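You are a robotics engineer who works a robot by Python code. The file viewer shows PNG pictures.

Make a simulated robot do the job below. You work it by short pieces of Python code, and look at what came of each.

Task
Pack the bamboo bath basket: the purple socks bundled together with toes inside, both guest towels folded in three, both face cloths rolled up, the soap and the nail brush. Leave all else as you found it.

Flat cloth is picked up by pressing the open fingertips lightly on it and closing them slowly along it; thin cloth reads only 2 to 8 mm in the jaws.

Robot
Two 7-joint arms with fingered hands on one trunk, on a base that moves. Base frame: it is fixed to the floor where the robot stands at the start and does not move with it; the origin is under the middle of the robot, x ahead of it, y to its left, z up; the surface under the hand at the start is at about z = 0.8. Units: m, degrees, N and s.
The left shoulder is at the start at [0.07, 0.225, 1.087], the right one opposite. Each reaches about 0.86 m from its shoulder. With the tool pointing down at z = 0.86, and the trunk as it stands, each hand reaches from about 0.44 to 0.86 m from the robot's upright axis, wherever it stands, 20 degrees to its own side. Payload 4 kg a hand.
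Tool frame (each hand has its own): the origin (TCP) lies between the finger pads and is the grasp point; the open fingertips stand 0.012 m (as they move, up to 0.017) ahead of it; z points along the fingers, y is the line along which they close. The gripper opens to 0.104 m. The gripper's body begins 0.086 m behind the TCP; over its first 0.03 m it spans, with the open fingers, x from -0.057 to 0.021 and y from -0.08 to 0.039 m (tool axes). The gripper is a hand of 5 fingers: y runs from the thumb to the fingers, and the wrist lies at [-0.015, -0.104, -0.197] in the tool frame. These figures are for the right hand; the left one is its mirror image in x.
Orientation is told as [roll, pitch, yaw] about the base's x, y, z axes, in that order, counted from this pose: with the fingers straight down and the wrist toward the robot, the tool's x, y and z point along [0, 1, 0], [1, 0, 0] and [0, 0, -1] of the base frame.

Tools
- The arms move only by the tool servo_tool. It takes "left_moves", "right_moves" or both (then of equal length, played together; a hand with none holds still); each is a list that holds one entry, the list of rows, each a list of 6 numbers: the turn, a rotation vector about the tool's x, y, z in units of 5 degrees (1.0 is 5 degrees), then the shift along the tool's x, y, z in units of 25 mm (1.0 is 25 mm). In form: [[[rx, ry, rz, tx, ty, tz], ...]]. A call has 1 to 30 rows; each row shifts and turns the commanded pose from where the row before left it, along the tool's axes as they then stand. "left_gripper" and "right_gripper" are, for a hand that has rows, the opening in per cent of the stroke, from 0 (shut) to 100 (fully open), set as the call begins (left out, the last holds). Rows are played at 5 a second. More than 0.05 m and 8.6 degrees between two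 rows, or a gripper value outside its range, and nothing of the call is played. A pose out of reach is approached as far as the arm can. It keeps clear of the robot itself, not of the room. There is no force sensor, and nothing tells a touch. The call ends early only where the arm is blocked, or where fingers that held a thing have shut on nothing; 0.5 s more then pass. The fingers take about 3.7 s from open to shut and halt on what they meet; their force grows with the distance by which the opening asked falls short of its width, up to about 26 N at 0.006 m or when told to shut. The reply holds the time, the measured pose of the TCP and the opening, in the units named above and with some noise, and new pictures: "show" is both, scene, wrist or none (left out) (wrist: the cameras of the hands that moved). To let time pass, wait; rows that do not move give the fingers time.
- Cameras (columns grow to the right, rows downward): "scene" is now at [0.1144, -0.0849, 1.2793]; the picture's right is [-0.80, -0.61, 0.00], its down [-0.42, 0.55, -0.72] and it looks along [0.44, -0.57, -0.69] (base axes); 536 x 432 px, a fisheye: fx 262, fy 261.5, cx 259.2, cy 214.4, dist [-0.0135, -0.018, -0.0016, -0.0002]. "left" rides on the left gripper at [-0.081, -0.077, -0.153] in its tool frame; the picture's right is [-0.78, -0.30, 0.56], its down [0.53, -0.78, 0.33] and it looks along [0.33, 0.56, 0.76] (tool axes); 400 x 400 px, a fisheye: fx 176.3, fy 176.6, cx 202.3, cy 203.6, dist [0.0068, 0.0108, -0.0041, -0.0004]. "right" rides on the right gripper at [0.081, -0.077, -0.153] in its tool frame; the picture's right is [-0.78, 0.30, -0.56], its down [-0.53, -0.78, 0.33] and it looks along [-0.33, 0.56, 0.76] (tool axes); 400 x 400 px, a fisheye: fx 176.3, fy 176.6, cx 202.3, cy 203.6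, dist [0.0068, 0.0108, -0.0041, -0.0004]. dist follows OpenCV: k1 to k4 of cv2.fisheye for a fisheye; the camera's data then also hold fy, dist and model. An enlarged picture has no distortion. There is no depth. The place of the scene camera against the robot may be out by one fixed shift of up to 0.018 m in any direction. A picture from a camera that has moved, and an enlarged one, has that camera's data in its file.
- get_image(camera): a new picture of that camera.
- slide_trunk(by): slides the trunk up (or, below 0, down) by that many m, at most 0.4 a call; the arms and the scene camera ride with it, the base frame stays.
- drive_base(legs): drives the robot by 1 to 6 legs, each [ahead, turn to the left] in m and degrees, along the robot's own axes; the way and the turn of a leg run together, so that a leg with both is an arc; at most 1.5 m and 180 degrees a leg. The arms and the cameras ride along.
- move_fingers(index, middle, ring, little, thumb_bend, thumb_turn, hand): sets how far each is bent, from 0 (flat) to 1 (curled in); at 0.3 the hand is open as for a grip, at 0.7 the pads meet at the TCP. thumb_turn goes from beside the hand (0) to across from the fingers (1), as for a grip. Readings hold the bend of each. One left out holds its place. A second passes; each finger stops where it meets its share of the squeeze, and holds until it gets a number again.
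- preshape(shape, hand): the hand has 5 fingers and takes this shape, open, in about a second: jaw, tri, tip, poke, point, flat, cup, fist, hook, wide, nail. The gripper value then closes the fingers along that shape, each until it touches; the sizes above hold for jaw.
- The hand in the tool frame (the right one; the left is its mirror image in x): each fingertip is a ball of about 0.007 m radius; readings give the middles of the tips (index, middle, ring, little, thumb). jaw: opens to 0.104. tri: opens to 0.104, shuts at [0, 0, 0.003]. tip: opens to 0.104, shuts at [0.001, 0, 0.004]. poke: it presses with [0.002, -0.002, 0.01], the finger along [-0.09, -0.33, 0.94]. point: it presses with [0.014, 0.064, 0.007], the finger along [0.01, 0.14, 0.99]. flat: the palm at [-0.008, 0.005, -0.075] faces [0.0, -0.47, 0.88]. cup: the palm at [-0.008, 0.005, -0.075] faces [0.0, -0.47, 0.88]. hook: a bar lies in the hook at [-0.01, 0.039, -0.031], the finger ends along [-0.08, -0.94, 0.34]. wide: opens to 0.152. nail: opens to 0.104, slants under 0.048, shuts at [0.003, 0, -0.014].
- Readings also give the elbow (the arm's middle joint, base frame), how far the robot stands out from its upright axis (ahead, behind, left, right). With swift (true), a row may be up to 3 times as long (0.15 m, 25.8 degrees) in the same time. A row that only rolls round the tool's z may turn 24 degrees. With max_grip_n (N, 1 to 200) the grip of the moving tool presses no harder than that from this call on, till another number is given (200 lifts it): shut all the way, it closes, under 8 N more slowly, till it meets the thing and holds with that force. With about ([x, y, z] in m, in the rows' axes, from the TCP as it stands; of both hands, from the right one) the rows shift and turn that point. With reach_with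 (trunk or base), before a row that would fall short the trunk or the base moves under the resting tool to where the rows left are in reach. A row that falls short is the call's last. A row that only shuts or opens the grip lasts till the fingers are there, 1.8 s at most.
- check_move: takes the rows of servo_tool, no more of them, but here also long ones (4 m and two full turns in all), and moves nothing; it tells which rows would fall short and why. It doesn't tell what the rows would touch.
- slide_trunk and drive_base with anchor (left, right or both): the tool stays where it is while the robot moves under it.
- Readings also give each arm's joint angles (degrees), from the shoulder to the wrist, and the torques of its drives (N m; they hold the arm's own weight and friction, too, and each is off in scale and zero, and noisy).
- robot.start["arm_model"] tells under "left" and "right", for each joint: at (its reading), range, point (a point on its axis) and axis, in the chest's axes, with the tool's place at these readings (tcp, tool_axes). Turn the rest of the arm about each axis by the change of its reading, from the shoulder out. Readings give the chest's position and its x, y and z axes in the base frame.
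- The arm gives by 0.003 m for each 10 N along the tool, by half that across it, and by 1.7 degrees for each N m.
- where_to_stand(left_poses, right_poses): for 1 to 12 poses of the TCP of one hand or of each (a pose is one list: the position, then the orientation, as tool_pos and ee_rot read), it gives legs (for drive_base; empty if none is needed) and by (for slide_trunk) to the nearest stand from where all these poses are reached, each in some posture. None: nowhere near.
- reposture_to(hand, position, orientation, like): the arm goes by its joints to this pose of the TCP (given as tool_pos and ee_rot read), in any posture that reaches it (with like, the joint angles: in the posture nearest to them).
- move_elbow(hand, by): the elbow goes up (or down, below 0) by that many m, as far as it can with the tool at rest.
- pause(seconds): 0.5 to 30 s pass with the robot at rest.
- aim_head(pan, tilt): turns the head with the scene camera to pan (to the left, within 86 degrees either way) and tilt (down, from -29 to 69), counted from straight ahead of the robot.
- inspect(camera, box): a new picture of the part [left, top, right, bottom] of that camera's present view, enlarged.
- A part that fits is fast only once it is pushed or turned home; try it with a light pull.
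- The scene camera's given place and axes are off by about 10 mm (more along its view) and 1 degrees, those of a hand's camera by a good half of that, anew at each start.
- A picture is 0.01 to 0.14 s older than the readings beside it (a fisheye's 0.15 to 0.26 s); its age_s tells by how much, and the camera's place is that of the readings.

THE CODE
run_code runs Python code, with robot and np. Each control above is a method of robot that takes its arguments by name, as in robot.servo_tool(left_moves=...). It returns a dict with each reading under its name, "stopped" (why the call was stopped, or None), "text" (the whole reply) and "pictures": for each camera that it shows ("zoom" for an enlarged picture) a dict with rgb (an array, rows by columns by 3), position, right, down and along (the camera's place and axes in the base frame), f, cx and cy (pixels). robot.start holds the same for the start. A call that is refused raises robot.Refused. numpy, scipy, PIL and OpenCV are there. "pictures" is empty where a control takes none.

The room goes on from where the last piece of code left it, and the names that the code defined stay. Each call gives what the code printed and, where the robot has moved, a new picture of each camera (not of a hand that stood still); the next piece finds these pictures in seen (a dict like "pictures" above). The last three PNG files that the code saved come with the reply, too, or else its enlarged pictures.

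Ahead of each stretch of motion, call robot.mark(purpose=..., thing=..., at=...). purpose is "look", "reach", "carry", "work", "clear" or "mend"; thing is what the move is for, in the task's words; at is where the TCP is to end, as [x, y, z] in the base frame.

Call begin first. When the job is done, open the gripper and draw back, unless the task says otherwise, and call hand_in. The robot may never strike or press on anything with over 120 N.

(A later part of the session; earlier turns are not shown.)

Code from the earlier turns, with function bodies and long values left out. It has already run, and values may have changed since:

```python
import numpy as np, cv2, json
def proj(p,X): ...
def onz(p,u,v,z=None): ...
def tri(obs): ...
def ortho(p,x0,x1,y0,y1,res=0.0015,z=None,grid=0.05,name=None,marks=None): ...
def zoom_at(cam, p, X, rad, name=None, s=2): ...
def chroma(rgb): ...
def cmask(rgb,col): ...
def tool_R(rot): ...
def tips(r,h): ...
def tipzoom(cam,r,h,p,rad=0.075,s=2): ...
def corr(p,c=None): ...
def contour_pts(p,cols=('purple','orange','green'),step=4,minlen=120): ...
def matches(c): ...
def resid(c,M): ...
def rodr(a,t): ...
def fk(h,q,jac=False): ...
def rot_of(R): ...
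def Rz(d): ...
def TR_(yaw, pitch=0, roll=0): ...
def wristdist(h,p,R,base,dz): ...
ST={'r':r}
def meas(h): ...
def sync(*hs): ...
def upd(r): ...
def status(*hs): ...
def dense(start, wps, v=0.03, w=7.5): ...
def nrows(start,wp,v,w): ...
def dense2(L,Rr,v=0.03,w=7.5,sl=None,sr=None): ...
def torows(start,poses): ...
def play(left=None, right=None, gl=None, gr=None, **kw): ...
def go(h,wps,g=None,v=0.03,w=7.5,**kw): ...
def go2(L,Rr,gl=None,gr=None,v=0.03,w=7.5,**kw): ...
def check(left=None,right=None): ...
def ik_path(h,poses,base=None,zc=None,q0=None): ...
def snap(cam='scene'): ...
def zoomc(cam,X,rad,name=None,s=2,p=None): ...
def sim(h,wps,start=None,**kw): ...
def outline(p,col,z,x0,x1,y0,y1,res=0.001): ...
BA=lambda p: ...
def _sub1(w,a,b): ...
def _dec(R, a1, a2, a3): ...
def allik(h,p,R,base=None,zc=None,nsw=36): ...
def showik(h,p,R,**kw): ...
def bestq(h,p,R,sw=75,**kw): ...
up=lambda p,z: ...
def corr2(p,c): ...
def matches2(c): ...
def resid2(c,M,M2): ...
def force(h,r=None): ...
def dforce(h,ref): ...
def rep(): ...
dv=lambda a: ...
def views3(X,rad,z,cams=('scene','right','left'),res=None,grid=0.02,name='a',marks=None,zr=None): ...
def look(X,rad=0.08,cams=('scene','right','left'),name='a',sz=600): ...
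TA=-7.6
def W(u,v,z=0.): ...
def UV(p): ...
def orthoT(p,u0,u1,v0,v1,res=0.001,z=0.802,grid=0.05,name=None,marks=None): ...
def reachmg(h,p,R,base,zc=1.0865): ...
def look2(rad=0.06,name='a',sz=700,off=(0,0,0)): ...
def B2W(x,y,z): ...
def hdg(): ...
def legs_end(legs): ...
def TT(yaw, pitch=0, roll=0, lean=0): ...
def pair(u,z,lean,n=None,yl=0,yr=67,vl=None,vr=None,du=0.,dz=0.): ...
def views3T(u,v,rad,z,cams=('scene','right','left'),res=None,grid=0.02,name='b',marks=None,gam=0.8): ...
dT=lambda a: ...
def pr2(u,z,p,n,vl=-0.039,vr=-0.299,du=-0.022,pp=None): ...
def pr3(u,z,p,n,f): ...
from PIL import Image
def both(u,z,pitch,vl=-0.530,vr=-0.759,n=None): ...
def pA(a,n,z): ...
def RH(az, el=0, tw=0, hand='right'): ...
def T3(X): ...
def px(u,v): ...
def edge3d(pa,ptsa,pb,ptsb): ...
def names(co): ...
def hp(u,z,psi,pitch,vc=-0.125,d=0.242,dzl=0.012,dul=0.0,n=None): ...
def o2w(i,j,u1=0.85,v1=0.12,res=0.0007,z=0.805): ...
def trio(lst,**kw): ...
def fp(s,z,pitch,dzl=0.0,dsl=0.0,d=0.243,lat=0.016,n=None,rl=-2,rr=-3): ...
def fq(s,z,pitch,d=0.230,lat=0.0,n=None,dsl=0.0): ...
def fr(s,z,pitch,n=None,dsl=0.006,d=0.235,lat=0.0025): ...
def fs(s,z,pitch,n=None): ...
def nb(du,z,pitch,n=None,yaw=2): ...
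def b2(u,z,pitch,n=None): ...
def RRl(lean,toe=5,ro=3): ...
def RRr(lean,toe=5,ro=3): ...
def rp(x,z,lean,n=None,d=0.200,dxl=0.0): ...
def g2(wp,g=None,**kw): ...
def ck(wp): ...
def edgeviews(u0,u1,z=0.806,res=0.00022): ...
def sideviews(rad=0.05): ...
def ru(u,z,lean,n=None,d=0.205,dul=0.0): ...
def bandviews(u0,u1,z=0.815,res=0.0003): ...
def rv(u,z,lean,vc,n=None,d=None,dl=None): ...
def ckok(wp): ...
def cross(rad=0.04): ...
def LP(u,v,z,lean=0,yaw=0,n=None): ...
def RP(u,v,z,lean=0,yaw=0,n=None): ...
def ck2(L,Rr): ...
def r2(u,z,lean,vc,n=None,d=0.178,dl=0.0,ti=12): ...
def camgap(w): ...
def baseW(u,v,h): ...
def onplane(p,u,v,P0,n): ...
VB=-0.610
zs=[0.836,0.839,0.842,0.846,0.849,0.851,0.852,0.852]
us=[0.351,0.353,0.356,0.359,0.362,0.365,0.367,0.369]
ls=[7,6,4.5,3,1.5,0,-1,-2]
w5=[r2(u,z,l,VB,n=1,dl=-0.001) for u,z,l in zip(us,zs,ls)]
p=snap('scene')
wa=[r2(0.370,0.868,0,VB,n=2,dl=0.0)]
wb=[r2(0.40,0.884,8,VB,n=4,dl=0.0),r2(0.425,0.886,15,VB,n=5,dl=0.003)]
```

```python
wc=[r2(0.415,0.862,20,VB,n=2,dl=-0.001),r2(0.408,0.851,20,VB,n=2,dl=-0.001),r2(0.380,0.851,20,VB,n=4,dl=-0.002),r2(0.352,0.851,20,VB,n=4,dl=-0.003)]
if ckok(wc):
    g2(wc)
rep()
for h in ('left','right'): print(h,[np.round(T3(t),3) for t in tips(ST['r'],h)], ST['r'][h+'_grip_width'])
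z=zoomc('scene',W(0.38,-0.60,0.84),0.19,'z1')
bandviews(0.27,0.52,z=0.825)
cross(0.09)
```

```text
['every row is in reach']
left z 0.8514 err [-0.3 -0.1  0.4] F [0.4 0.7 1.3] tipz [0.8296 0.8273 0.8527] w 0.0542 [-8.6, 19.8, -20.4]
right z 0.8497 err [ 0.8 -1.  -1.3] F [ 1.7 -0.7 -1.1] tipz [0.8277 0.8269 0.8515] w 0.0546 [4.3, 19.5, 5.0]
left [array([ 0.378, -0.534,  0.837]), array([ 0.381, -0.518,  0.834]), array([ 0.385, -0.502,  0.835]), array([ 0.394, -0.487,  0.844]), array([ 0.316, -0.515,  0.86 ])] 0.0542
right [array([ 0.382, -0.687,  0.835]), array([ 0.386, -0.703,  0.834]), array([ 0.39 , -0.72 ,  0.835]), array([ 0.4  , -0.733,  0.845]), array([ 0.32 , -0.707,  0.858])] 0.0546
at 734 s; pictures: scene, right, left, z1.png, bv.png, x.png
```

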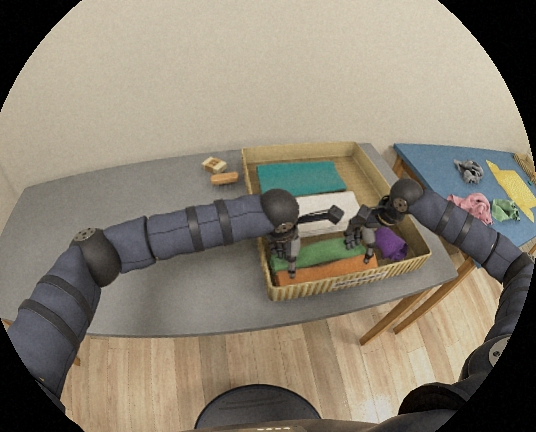

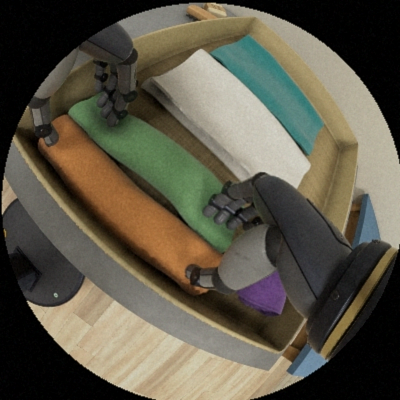

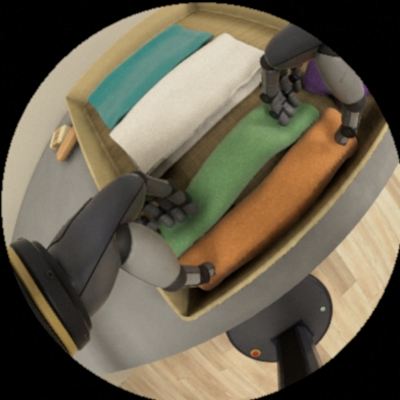

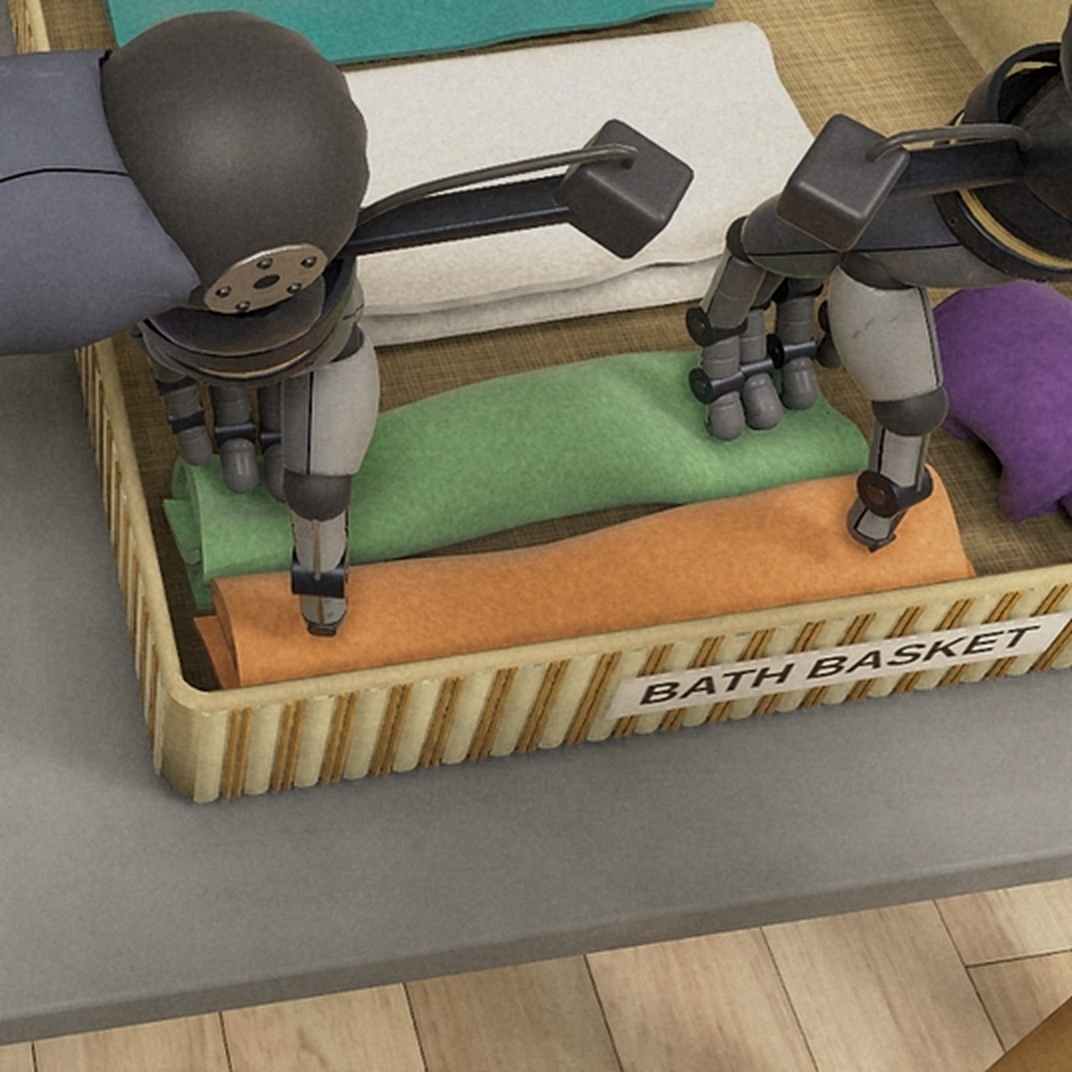

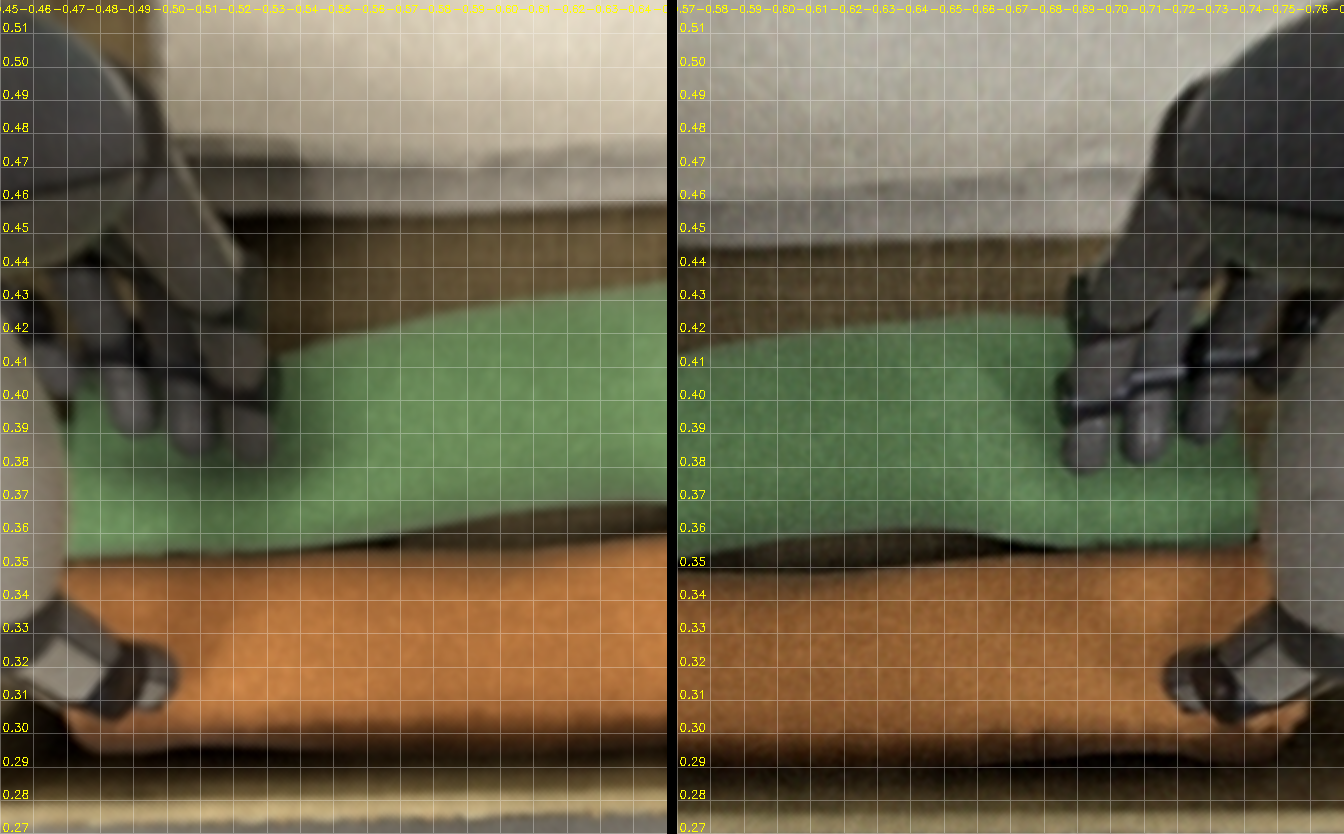

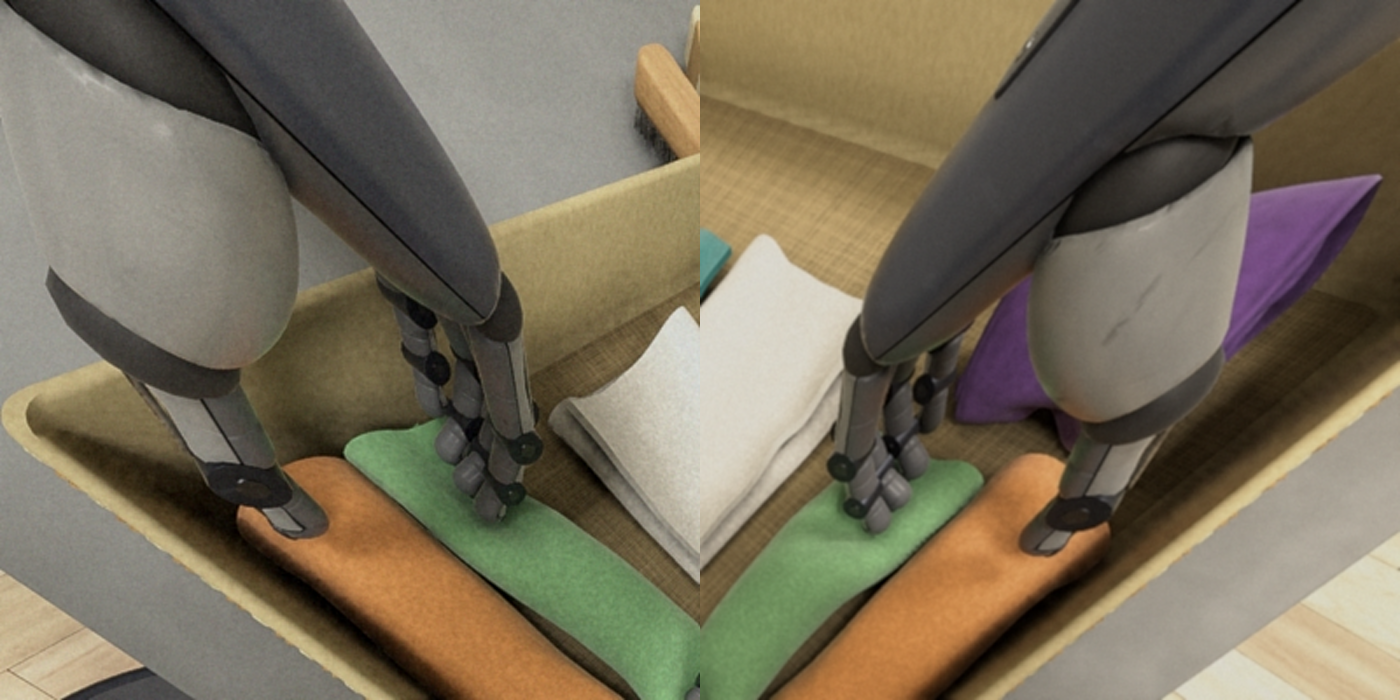

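```python
robot.mark(purpose='clear',thing='rolled face cloths',at=[float(x) for x in W(0.36,VB-0.089,0.97)])
wd=[r2(0.352,0.872,19,VB,n=3,dl=-0.003),r2(0.36,0.97,8,VB,n=4,dl=0.0)]
if ckok(wd):
    g2(wd)
status()
z=zoomc('scene',W(0.38,-0.60,0.84),0.19,'z1')
bandviews(0.27,0.52,z=0.825)
ZS={c:zoomc(c,W(0.785,-0.36,0.815),0.11) for c in ('left','right','scene')}
Image.fromarray(np.hstack([cv2.resize(ZS[c]['rgb'],(600,600),interpolation=cv2.INTER_CUBIC) for c in ('left','right','scene')])).save('sb.png')
```

```text
['every row is in reach']
left [ 0.2886 -0.564   0.9702] rot [-5.6, 8.1, -19.5] err mm [0.7 0.  0.2] deg 0.4 w 0.0546 q [81.2, 0.6, -84.4, 91.8, 54.0, -84.9, 80.2] elb [0.249, -0.197, 1.15]
right [ 0.2655 -0.7414  0.9688] rot [1.8, 8.0, 4.5] err mm [ 1.1 -0.9 -1.2] deg 0.2 w 0.0546 q [50.1, 74.9, -48.3, 117.1, 70.7, -70.2, 28.5] elb [-0.084, -0.909, 1.144]
t 735.5 base [-0.1748, -0.3495, -7.2] chest z 1.1983
at 736 s; pictures: scene, right, left, z1.png, bv.png, sb.png
```

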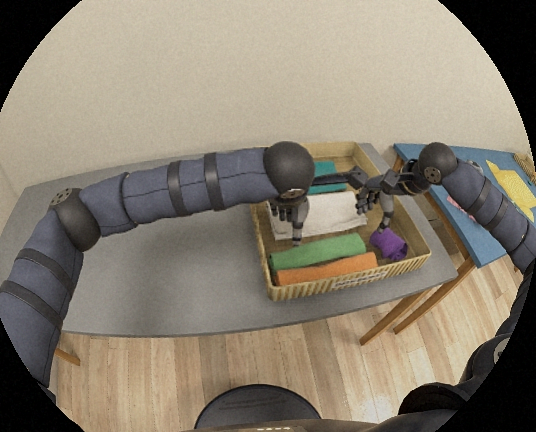

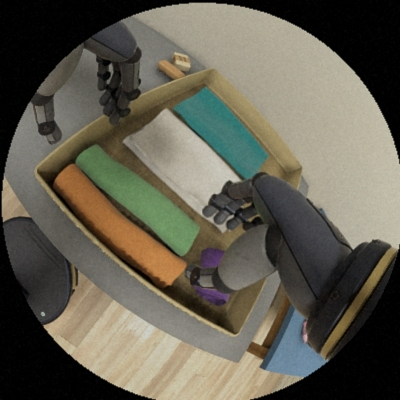

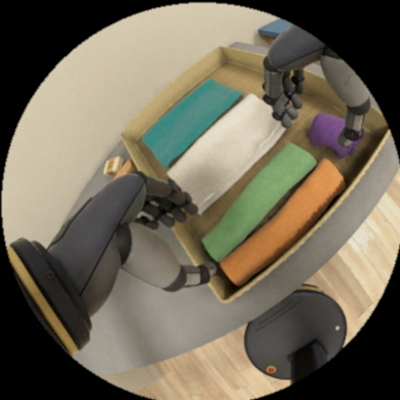

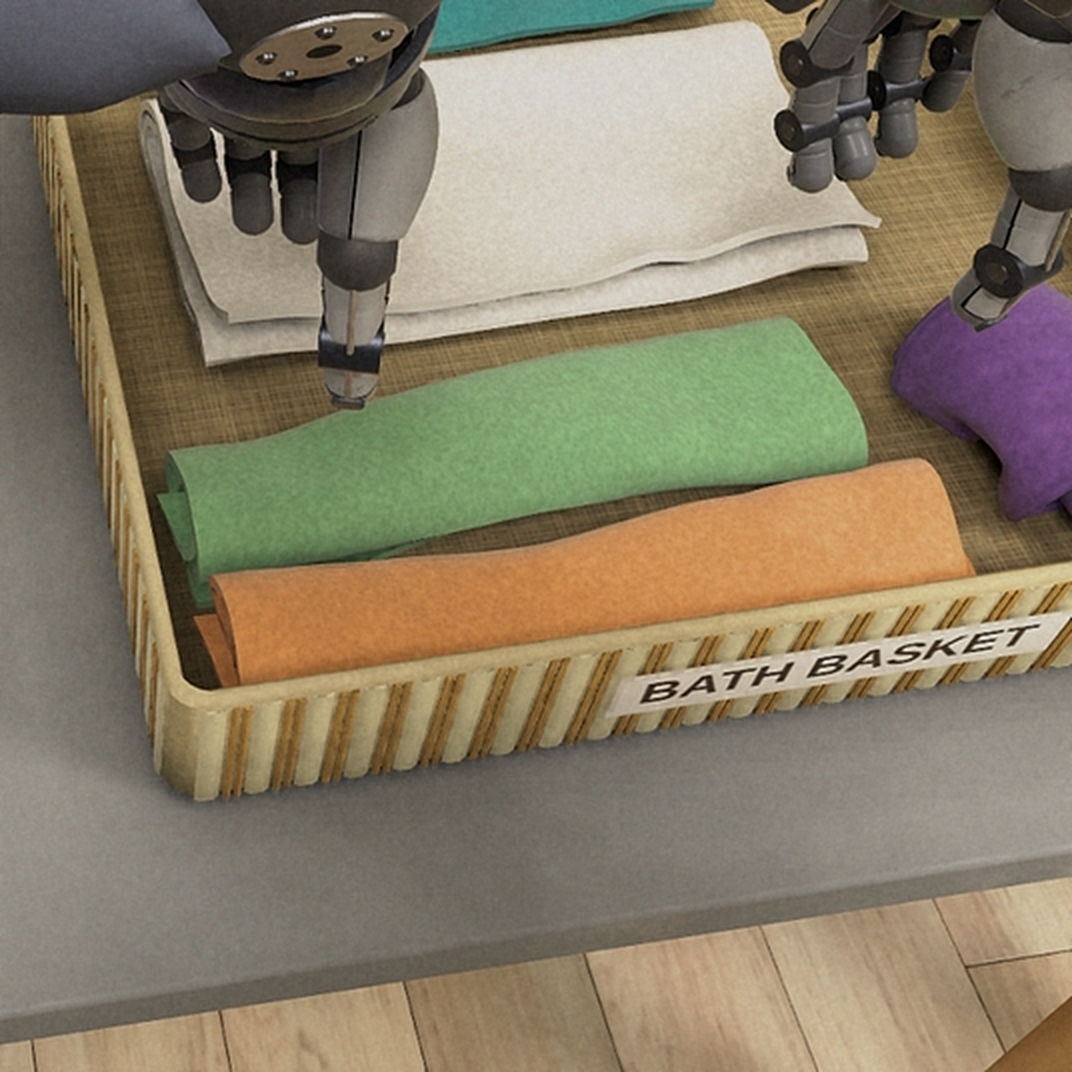

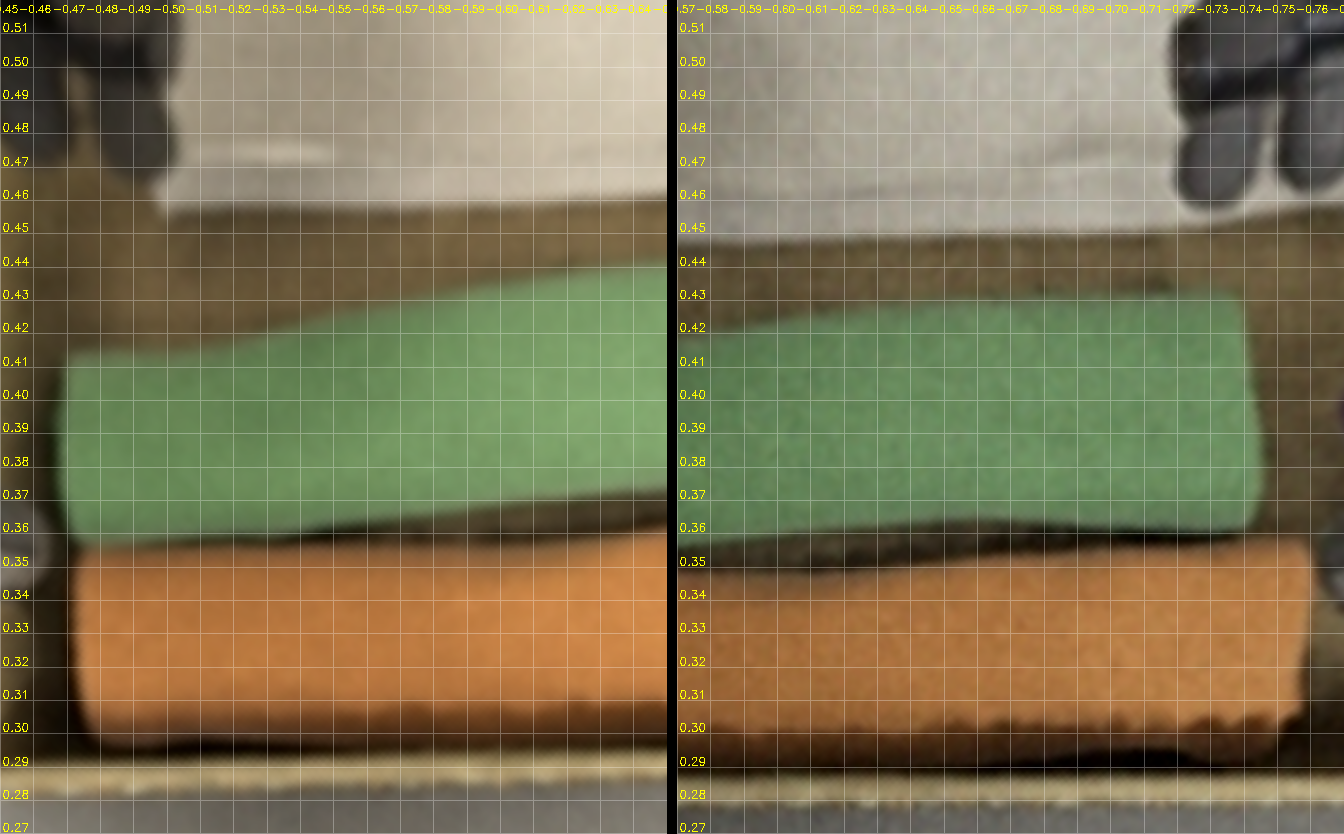

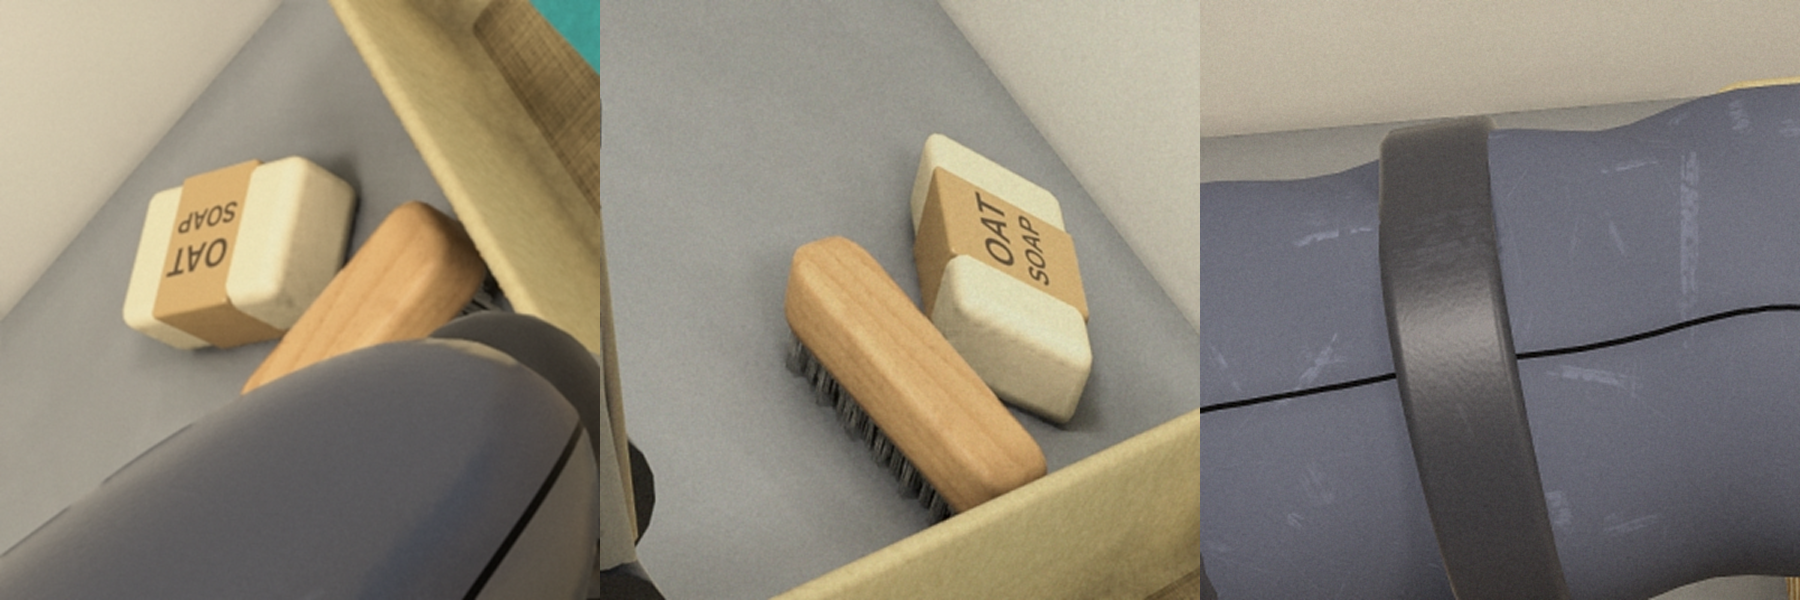

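```python
def p15(u,v): return (u/1.5-1/6,v/1.5-1/6)
L,Rr_=ZS['left'],ZS['right']
pairs={'band OAT-side far-left':((155,315),(938-600,166)),'band OAT-side near':((228,295),(950-600,258)),'band SOAP-side left':((184,181),(1072-600,234)),'band SOAP-side near':((259,159),(1086-600,316))}
for k,(a,b) in pairs.items():
    X,e=tri([(L,*p15(*a)),(Rr_,*p15(*b))]); print(k,np.round(T3(X),4),e)
for c in ('left','right'):
    orthoT(ZS[c],0.68,0.92,-0.47,-0.25,res=0.0004,z=0.83,grid=0.02,name='o_'+c)
```

```text
band OAT-side far-left [ 0.8273 -0.3125  0.8231] [array([2.9, 2. ]), array([ 1.7, -3.3])]
band OAT-side near [ 0.7847 -0.3515  0.8325] [array([6.1, 4. ]), array([ 3.2, -6.7])]
band SOAP-side left [ 0.8802 -0.342   0.8176] [array([3.1, 2.3]), array([ 1.9, -3.3])]
band SOAP-side near [ 0.8306 -0.3825  0.8301] [array([3.9, 2.9]), array([ 2.3, -4.1])]
at 736 s; pictures: o_left.png, o_right.png
```

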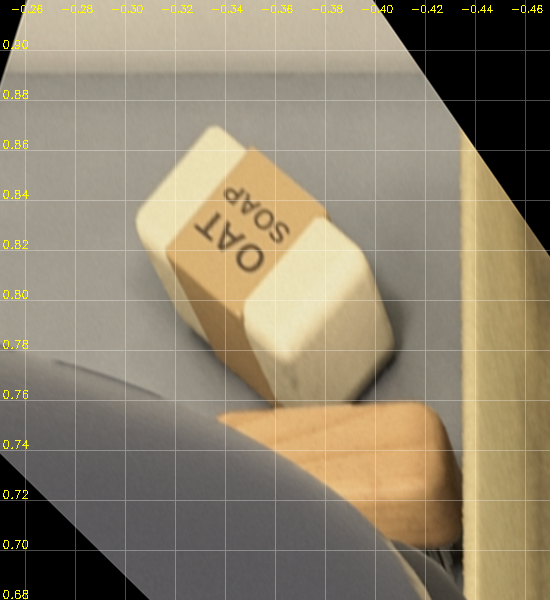

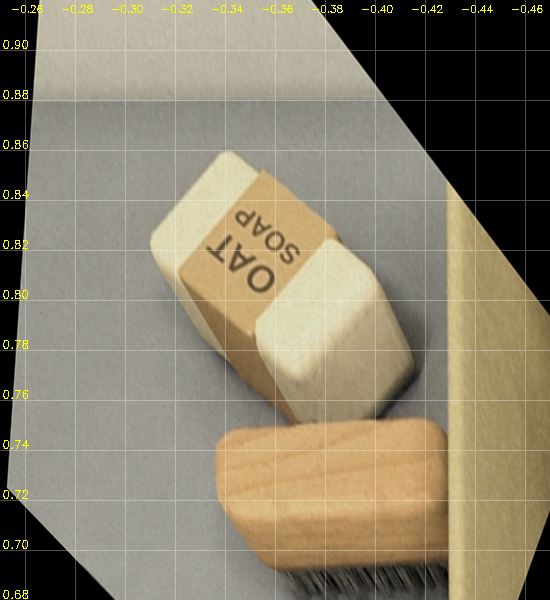

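```python
poses={'soap':LP(0.819,-0.353,0.817,0,-44),'soap_up':LP(0.80,-0.37,0.93,0,-40),'sdst':LP(0.60,-0.845,0.824,0,0),'sdst_up':LP(0.60,-0.845,0.93,0,0),
       'brush':LP(0.738,-0.378,0.822,0,0),'bdst':LP(0.50,-0.845,0.828,0,0)}
res=[]
for (bu,bv,bh) in [(-0.005,-0.42,-45),(0.0,-0.45,-40),(0.0,-0.48,-35),(0.0,-0.50,-45),(0.0,-0.54,-30),(0.0,-0.50,-30),(0.01,-0.47,-50),(0.0,-0.55,-45)]:
    b=baseW(bu,bv,bh)
    o=[reachmg('left',p[0],p[1],b,1.198) for p in poses.values()]
    print((bu,bv,bh),[x and x[2] for x in o])
```

```text
(-0.005, -0.42, -45) [66, 66, 29, 34, 66, 29]
(0.0, -0.45, -40) [65, 67, 27, 31, 61, 27]
(0.0, -0.48, -35) [64, 64, 25, 29, 63, 26]
(0.0, -0.5, -45) [62, 57, 37, 36, 51, 33]
(0.0, -0.54, -30) [60, 58, 30, 33, 67, 29]
(0.0, -0.5, -30) [63, 62, 21, 25, 64, 22]
(0.01, -0.47, -50) [61, 49, 37, 34, 51, 32]
(0.0, -0.55, -45) [59, 52, 36, 35, 51, 32]
at 736 s; pictures: none, as the robot has not moved
```

```python
legs=[[0.137,-45]]
legs_end(legs)
half=LP(0.61,-0.38,0.96,0,-35)
b0=tuple(ST['r']['robot x, y, heading']); b1=baseW(-0.003,-0.42,-44.6)
print(reachmg('left',half[0],half[1],b0,1.198),reachmg('left',half[0],half[1],b1,1.198))
for k,p in poses.items(): print(k,reachmg('left',p[0],p[1],b1,1.198))
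print(ck2([half],None))
print([ (j['range']) for j in robot.start['arm_model']['left']['joints']] if 'joints' in robot.start['arm_model']['left'] else robot.start['arm_model']['left'].keys())
```

```text
uv [-0.0033 -0.4198] rel -44.6
(90, [86, 3, -91, 37, 94, -49, -3], 26) (105, [56, 106, -71, 123, 68, -41, 42], 40)
soap (75, [29, 64, -26, 53, 90, -49, -31], 66)
soap_up (90, [48, 81, -53, 73, 94, -47, -7], 66)
sdst (90, [74, 5, -95, 42, 45, -70, 97], 28)
sdst_up (90, [84, 10, -92, 54, 49, -81, 95], 33)
brush (105, [51, 81, -78, 94, 41, -48, 84], 66)
bdst (90, [75, 6, -97, 62, 43, -82, 112], 29)
['every row is in reach']
True
dict_keys(['at', 'range', 'point', 'axis', 'slides', 'tcp', 'tool_axes'])
at 736 s; pictures: scene
```

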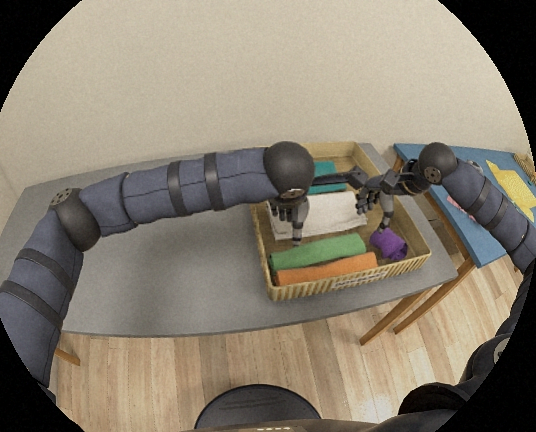

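```python
print(ST['r']['clock'],np.round(T3(meas('left')[0]),3))
robot.mark(purpose='reach',thing='soap',at=[float(x) for x in W(0.819,-0.353,0.817)])
go('left',[half],g=0.082)
r=upd(robot.drive_base(legs=legs,anchor='left'))
print([l for l in r['text'].split('\n') if l.split(':')[0] not in r])
sync(); status()
print(UV(r['robot x, y, heading'][:2]),r['robot x, y, heading'][2]-TA, np.round(T3(meas('left')[0]),3), np.round(T3(meas('right')[0]),3))
```

```text
735.5 [ 0.361 -0.521  0.97 ]
[]
left [ 0.5549 -0.4568  0.9598] rot [-4.1, 0.1, -42.4] err mm [0. 0. 0.] deg 0.0 w 0.0811 q [67.5, 106.2, -81.2, 124.2, 67.5, -42.9, 40.8] elb [0.38, -0.088, 1.232]
right [-0.0192 -1.0021  0.9691] rot [1.9, 8.0, -40.4] err mm [0. 0. 0.] deg 0.0 w 0.0546 q [49.3, 75.0, -48.0, 117.1, 70.6, -69.7, 28.5] elb [-0.385, -0.874, 1.146]
t 745.4 base [-0.0522, -0.4239, -52.2] chest z 1.2013
[ 0.0043 -0.4271] -44.6 [ 0.61  -0.379  0.96 ] [ 0.114 -0.996  0.969]
at 745 s; pictures: scene, right, left
```

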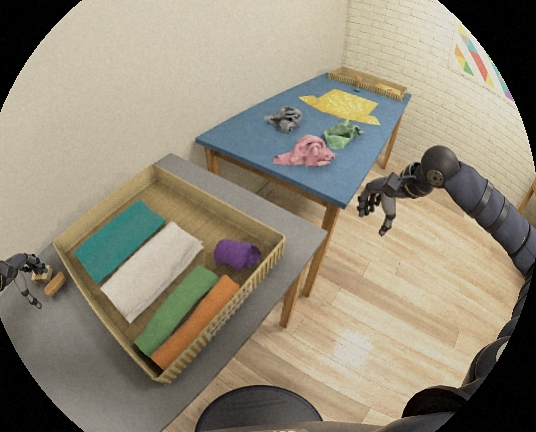

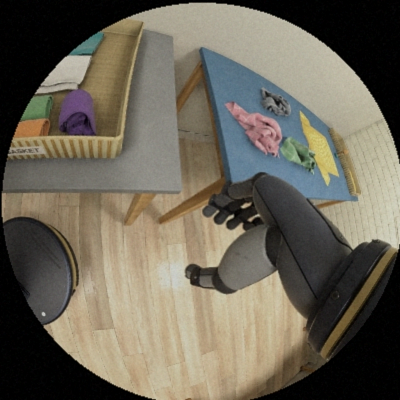

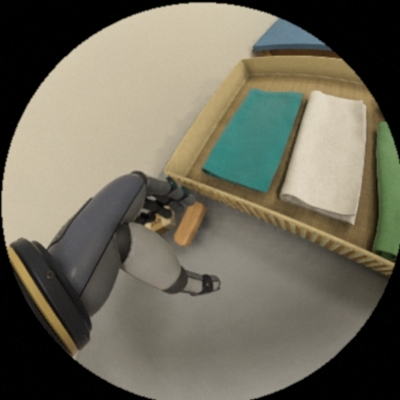

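```python
wp=[LP(0.78,-0.355,0.91,0,-43),LP(0.812,-0.352,0.872,0,-44,n=2)]
if ck2(wp,None): go('left',wp)
status('left')
zs=zoomc('left',W(0.80,-0.36,0.82),0.10,'zl')
orthoT(zs,0.69,0.92,-0.47,-0.26,res=0.0003,z=0.829,grid=0.02,name='o_left')
zsc=zoomc('scene',W(0.80,-0.36,0.83),0.12,'z1')
```

```text
['every row is in reach']
left [ 0.7576 -0.456   0.872 ] rot [-4.1, 0.0, -51.6] err mm [-0.7  0.3  0. ] deg 0.1 w 0.0811 q [61.0, 78.8, -79.4, 63.5, 113.9, -38.2, -26.9] elb [0.465, -0.2, 1.164]
t 747.5 base [-0.0522, -0.4239, -52.2] chest z 1.2013
at 747 s; pictures: scene, left, zl.png, o_left.png, z1.png
```

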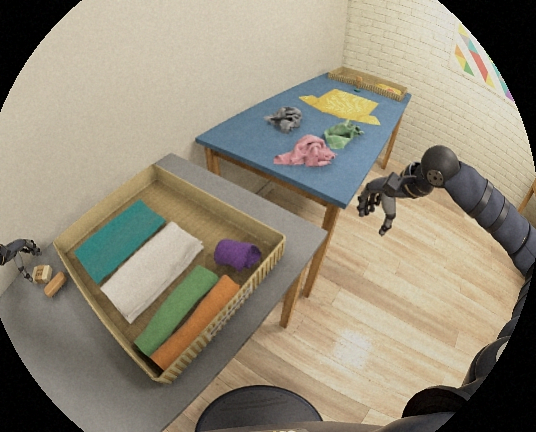

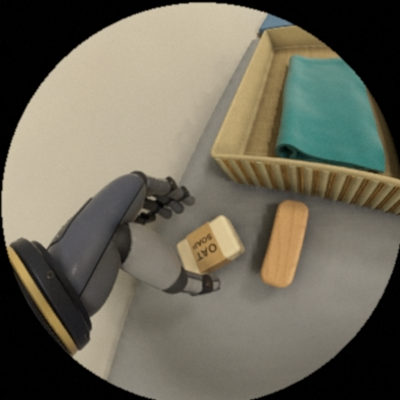

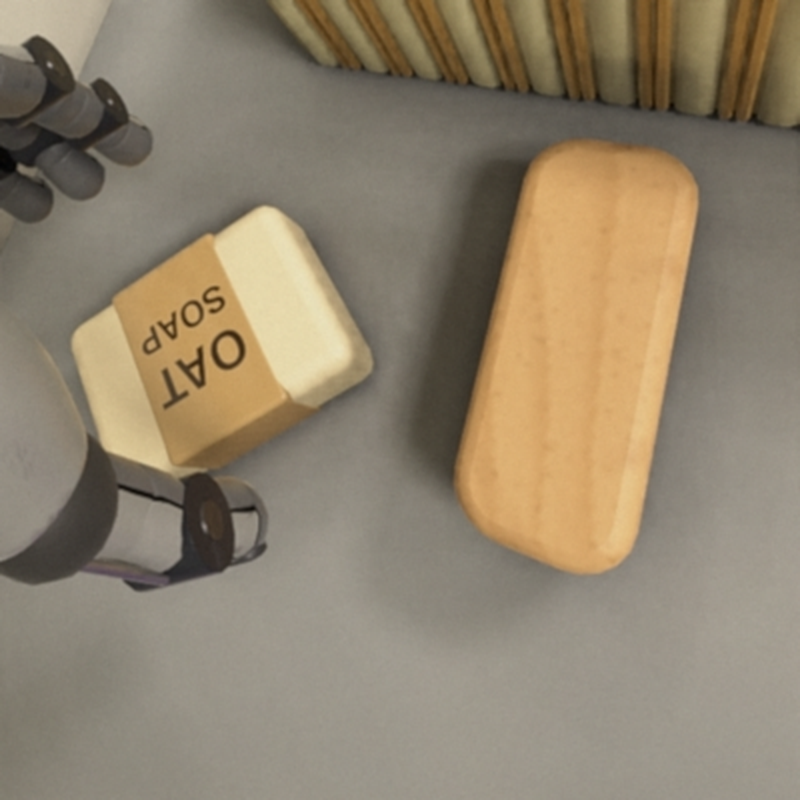

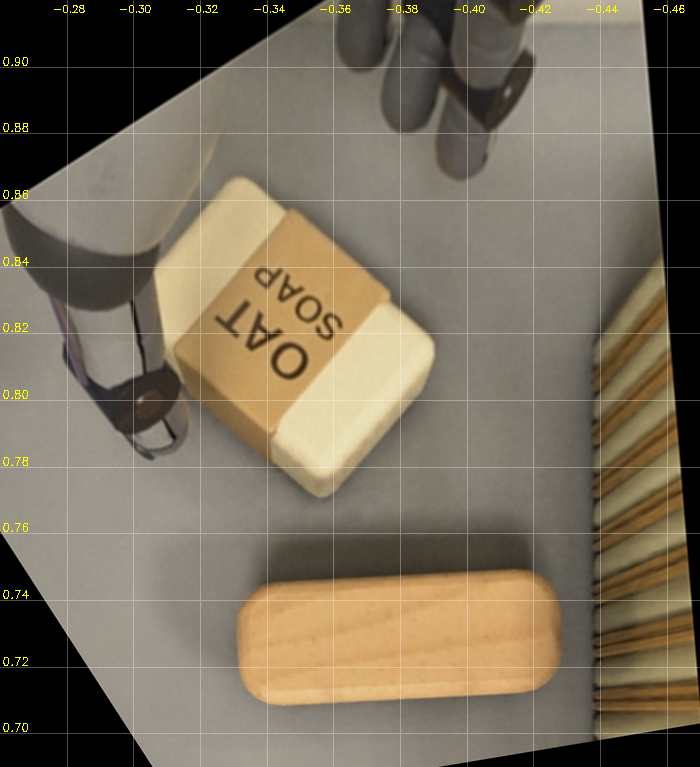

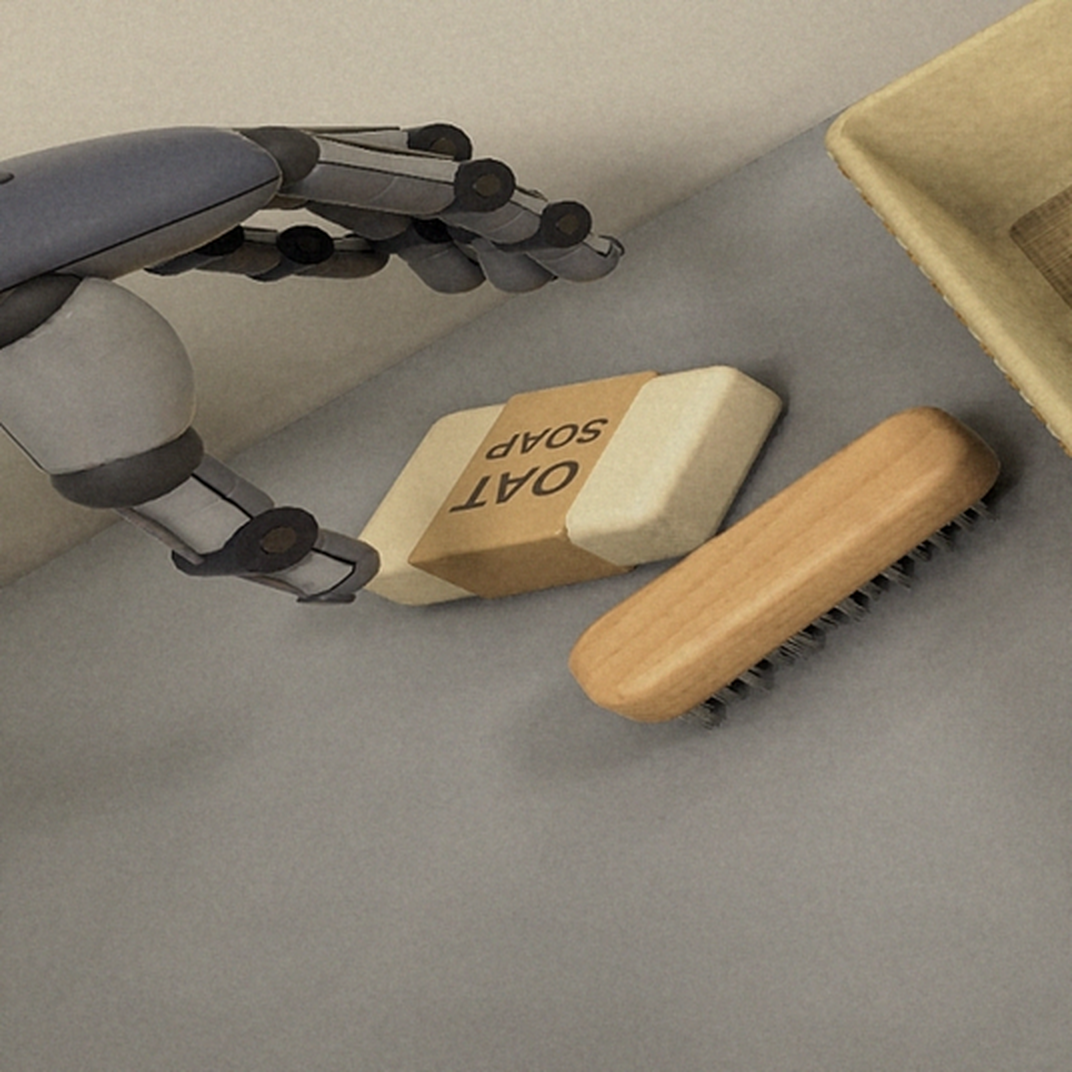

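```python
wp=[LP(0.818,-0.345,0.84,0,-42,n=2),LP(0.818,-0.345,0.818,0,-42,n=2)]
if ck2(wp,None):
    go('left',wp)
    go('left',[LP(0.818,-0.345,0.818,0,-42,n=1)],g=0.0,max_grip_n=14)
status('left'); print(ST['r']['left_bend'],ST['r']['left_fingertips'])
zs=zoomc('left',W(0.82,-0.345,0.82),0.08,'zl')
zsc=zoomc('scene',W(0.81,-0.35,0.83),0.10,'z1')
p=snap('scene'); zb=zoomc('scene',W(0.57,-0.70,0.83),0.36); orthoT(zb,0.26,0.88,-0.96,-0.42,res=0.0007,z=0.815,grid=0.05,name='ob')
```

```text
['every row is in reach']
left [ 0.7648 -0.4499  0.8181] rot [-4.1, 0.0, -49.7] err mm [-0.4  0.3  0.1] deg 0.1 w 0.0491 q [53.9, 74.0, -78.0, 56.1, 120.7, -33.4, -33.8] elb [0.469, -0.218, 1.14]
t 750.5 base [-0.0522, -0.4239, -52.2] chest z 1.2013
[0.51, 0.51, 0.52, 0.54, 0.52, 1.0] [[-0.006, 0.032, 0.0032], [0.0108, 0.0316, 0.0046], [0.0279, 0.0307, -0.0002], [0.0431, 0.0312, -0.0128], [-0.001, -0.0333, 0.0038]]
at 751 s; pictures: scene, left, zl.png, z1.png, ob.png
```

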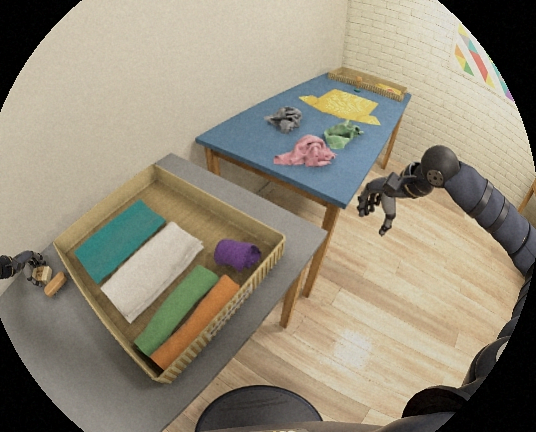

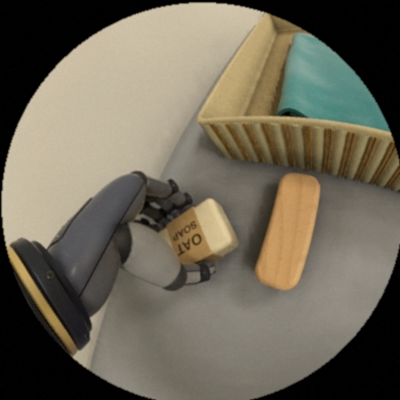

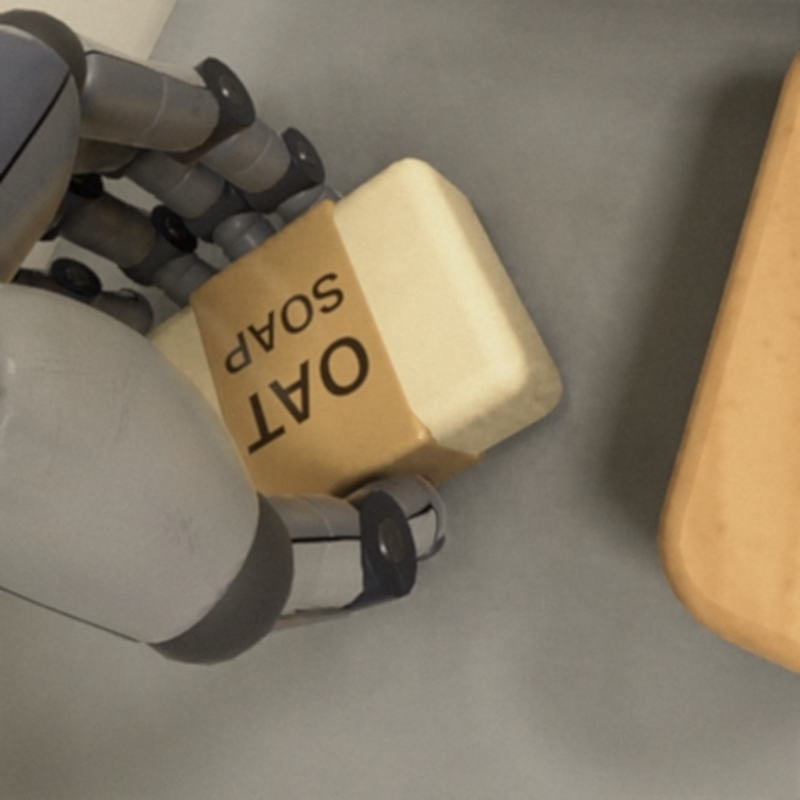

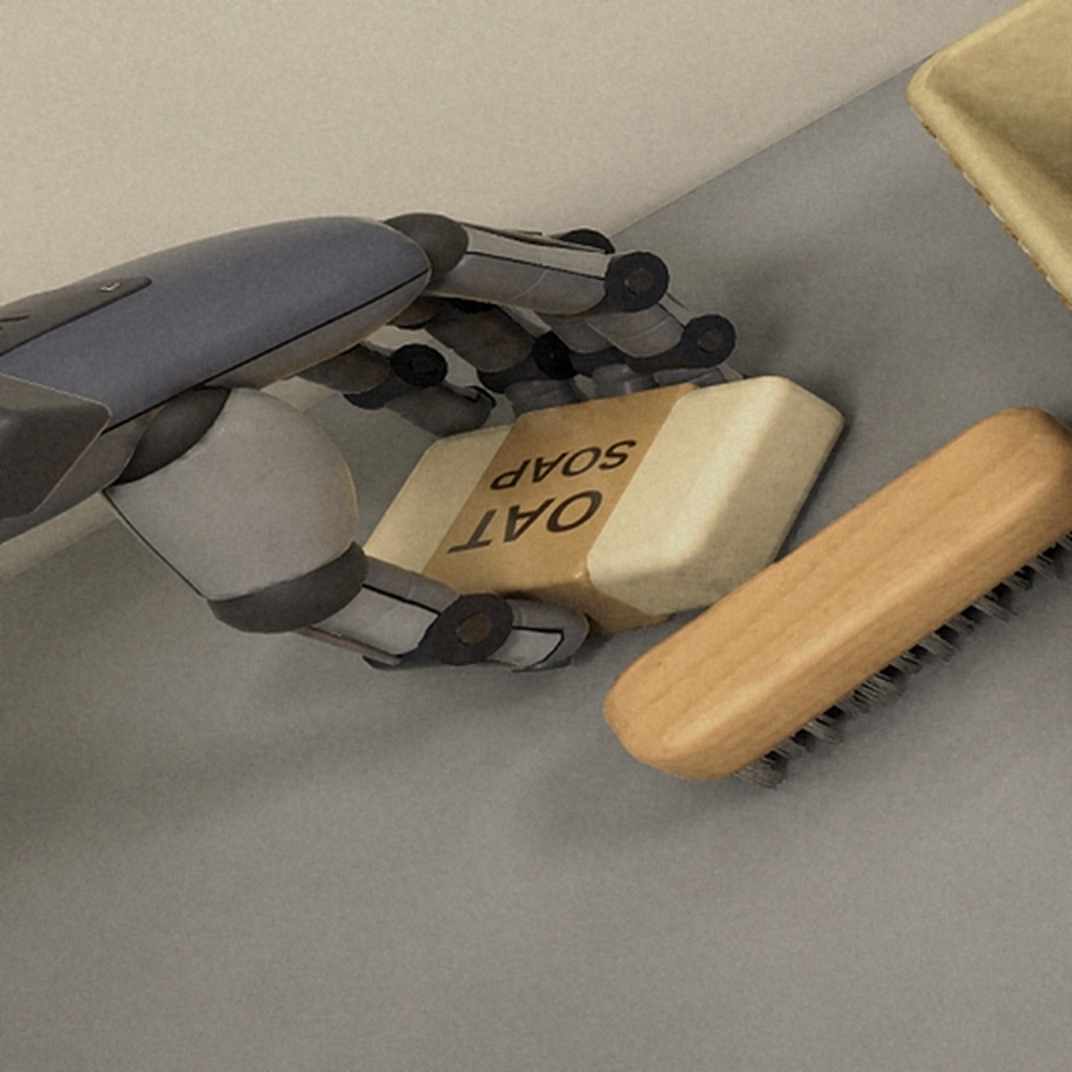

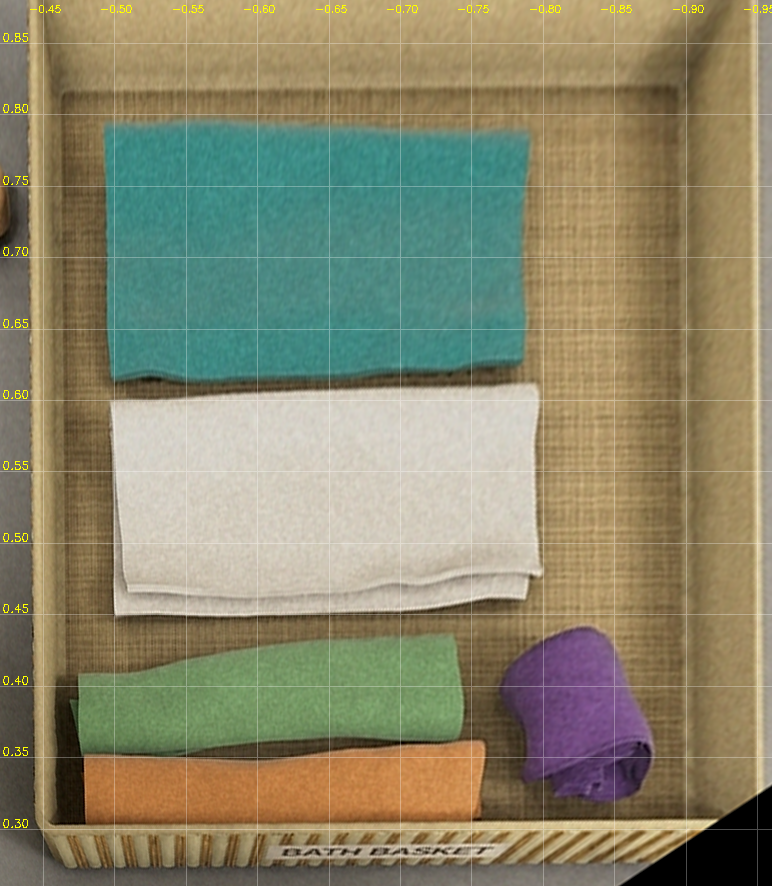

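```python
robot.mark(purpose='carry',thing='soap',at=[float(x) for x in W(0.615,-0.853,0.824)])
wp=[LP(0.815,-0.347,0.86,0,-42,n=2),LP(0.795,-0.385,0.925,0,-39,n=3),LP(0.70,-0.62,0.935,0,-19),LP(0.625,-0.82,0.915,0,-2),LP(0.615,-0.850,0.875,0,0,n=3)]
ok=ck2(wp+[LP(0.615,-0.855,0.823,0,0)],None)
if ok: go('left',wp)
status('left')
zs=zoomc('left',W(0.61,-0.85,0.83),0.11,'zl')
orthoT(zs,0.50,0.72,-0.94,-0.76,res=0.0003,z=0.808,grid=0.02,name='o_left')
zsc=zoomc('scene',W(0.60,-0.84,0.85),0.14,'z1')
```

```text
['every row is in reach']
left [ 0.498  -0.9235  0.8743] rot [-3.9, -0.3, -7.7] err mm [ 0.8  0.4 -0.7] deg 0.3 w 0.0488 q [75.3, 7.6, -85.4, 45.9, 39.8, -76.2, 91.9] elb [0.381, -0.575, 1.119]
t 756.2 base [-0.0522, -0.4239, -52.2] chest z 1.2008
at 756 s; pictures: scene, left, zl.png, o_left.png, z1.png
```

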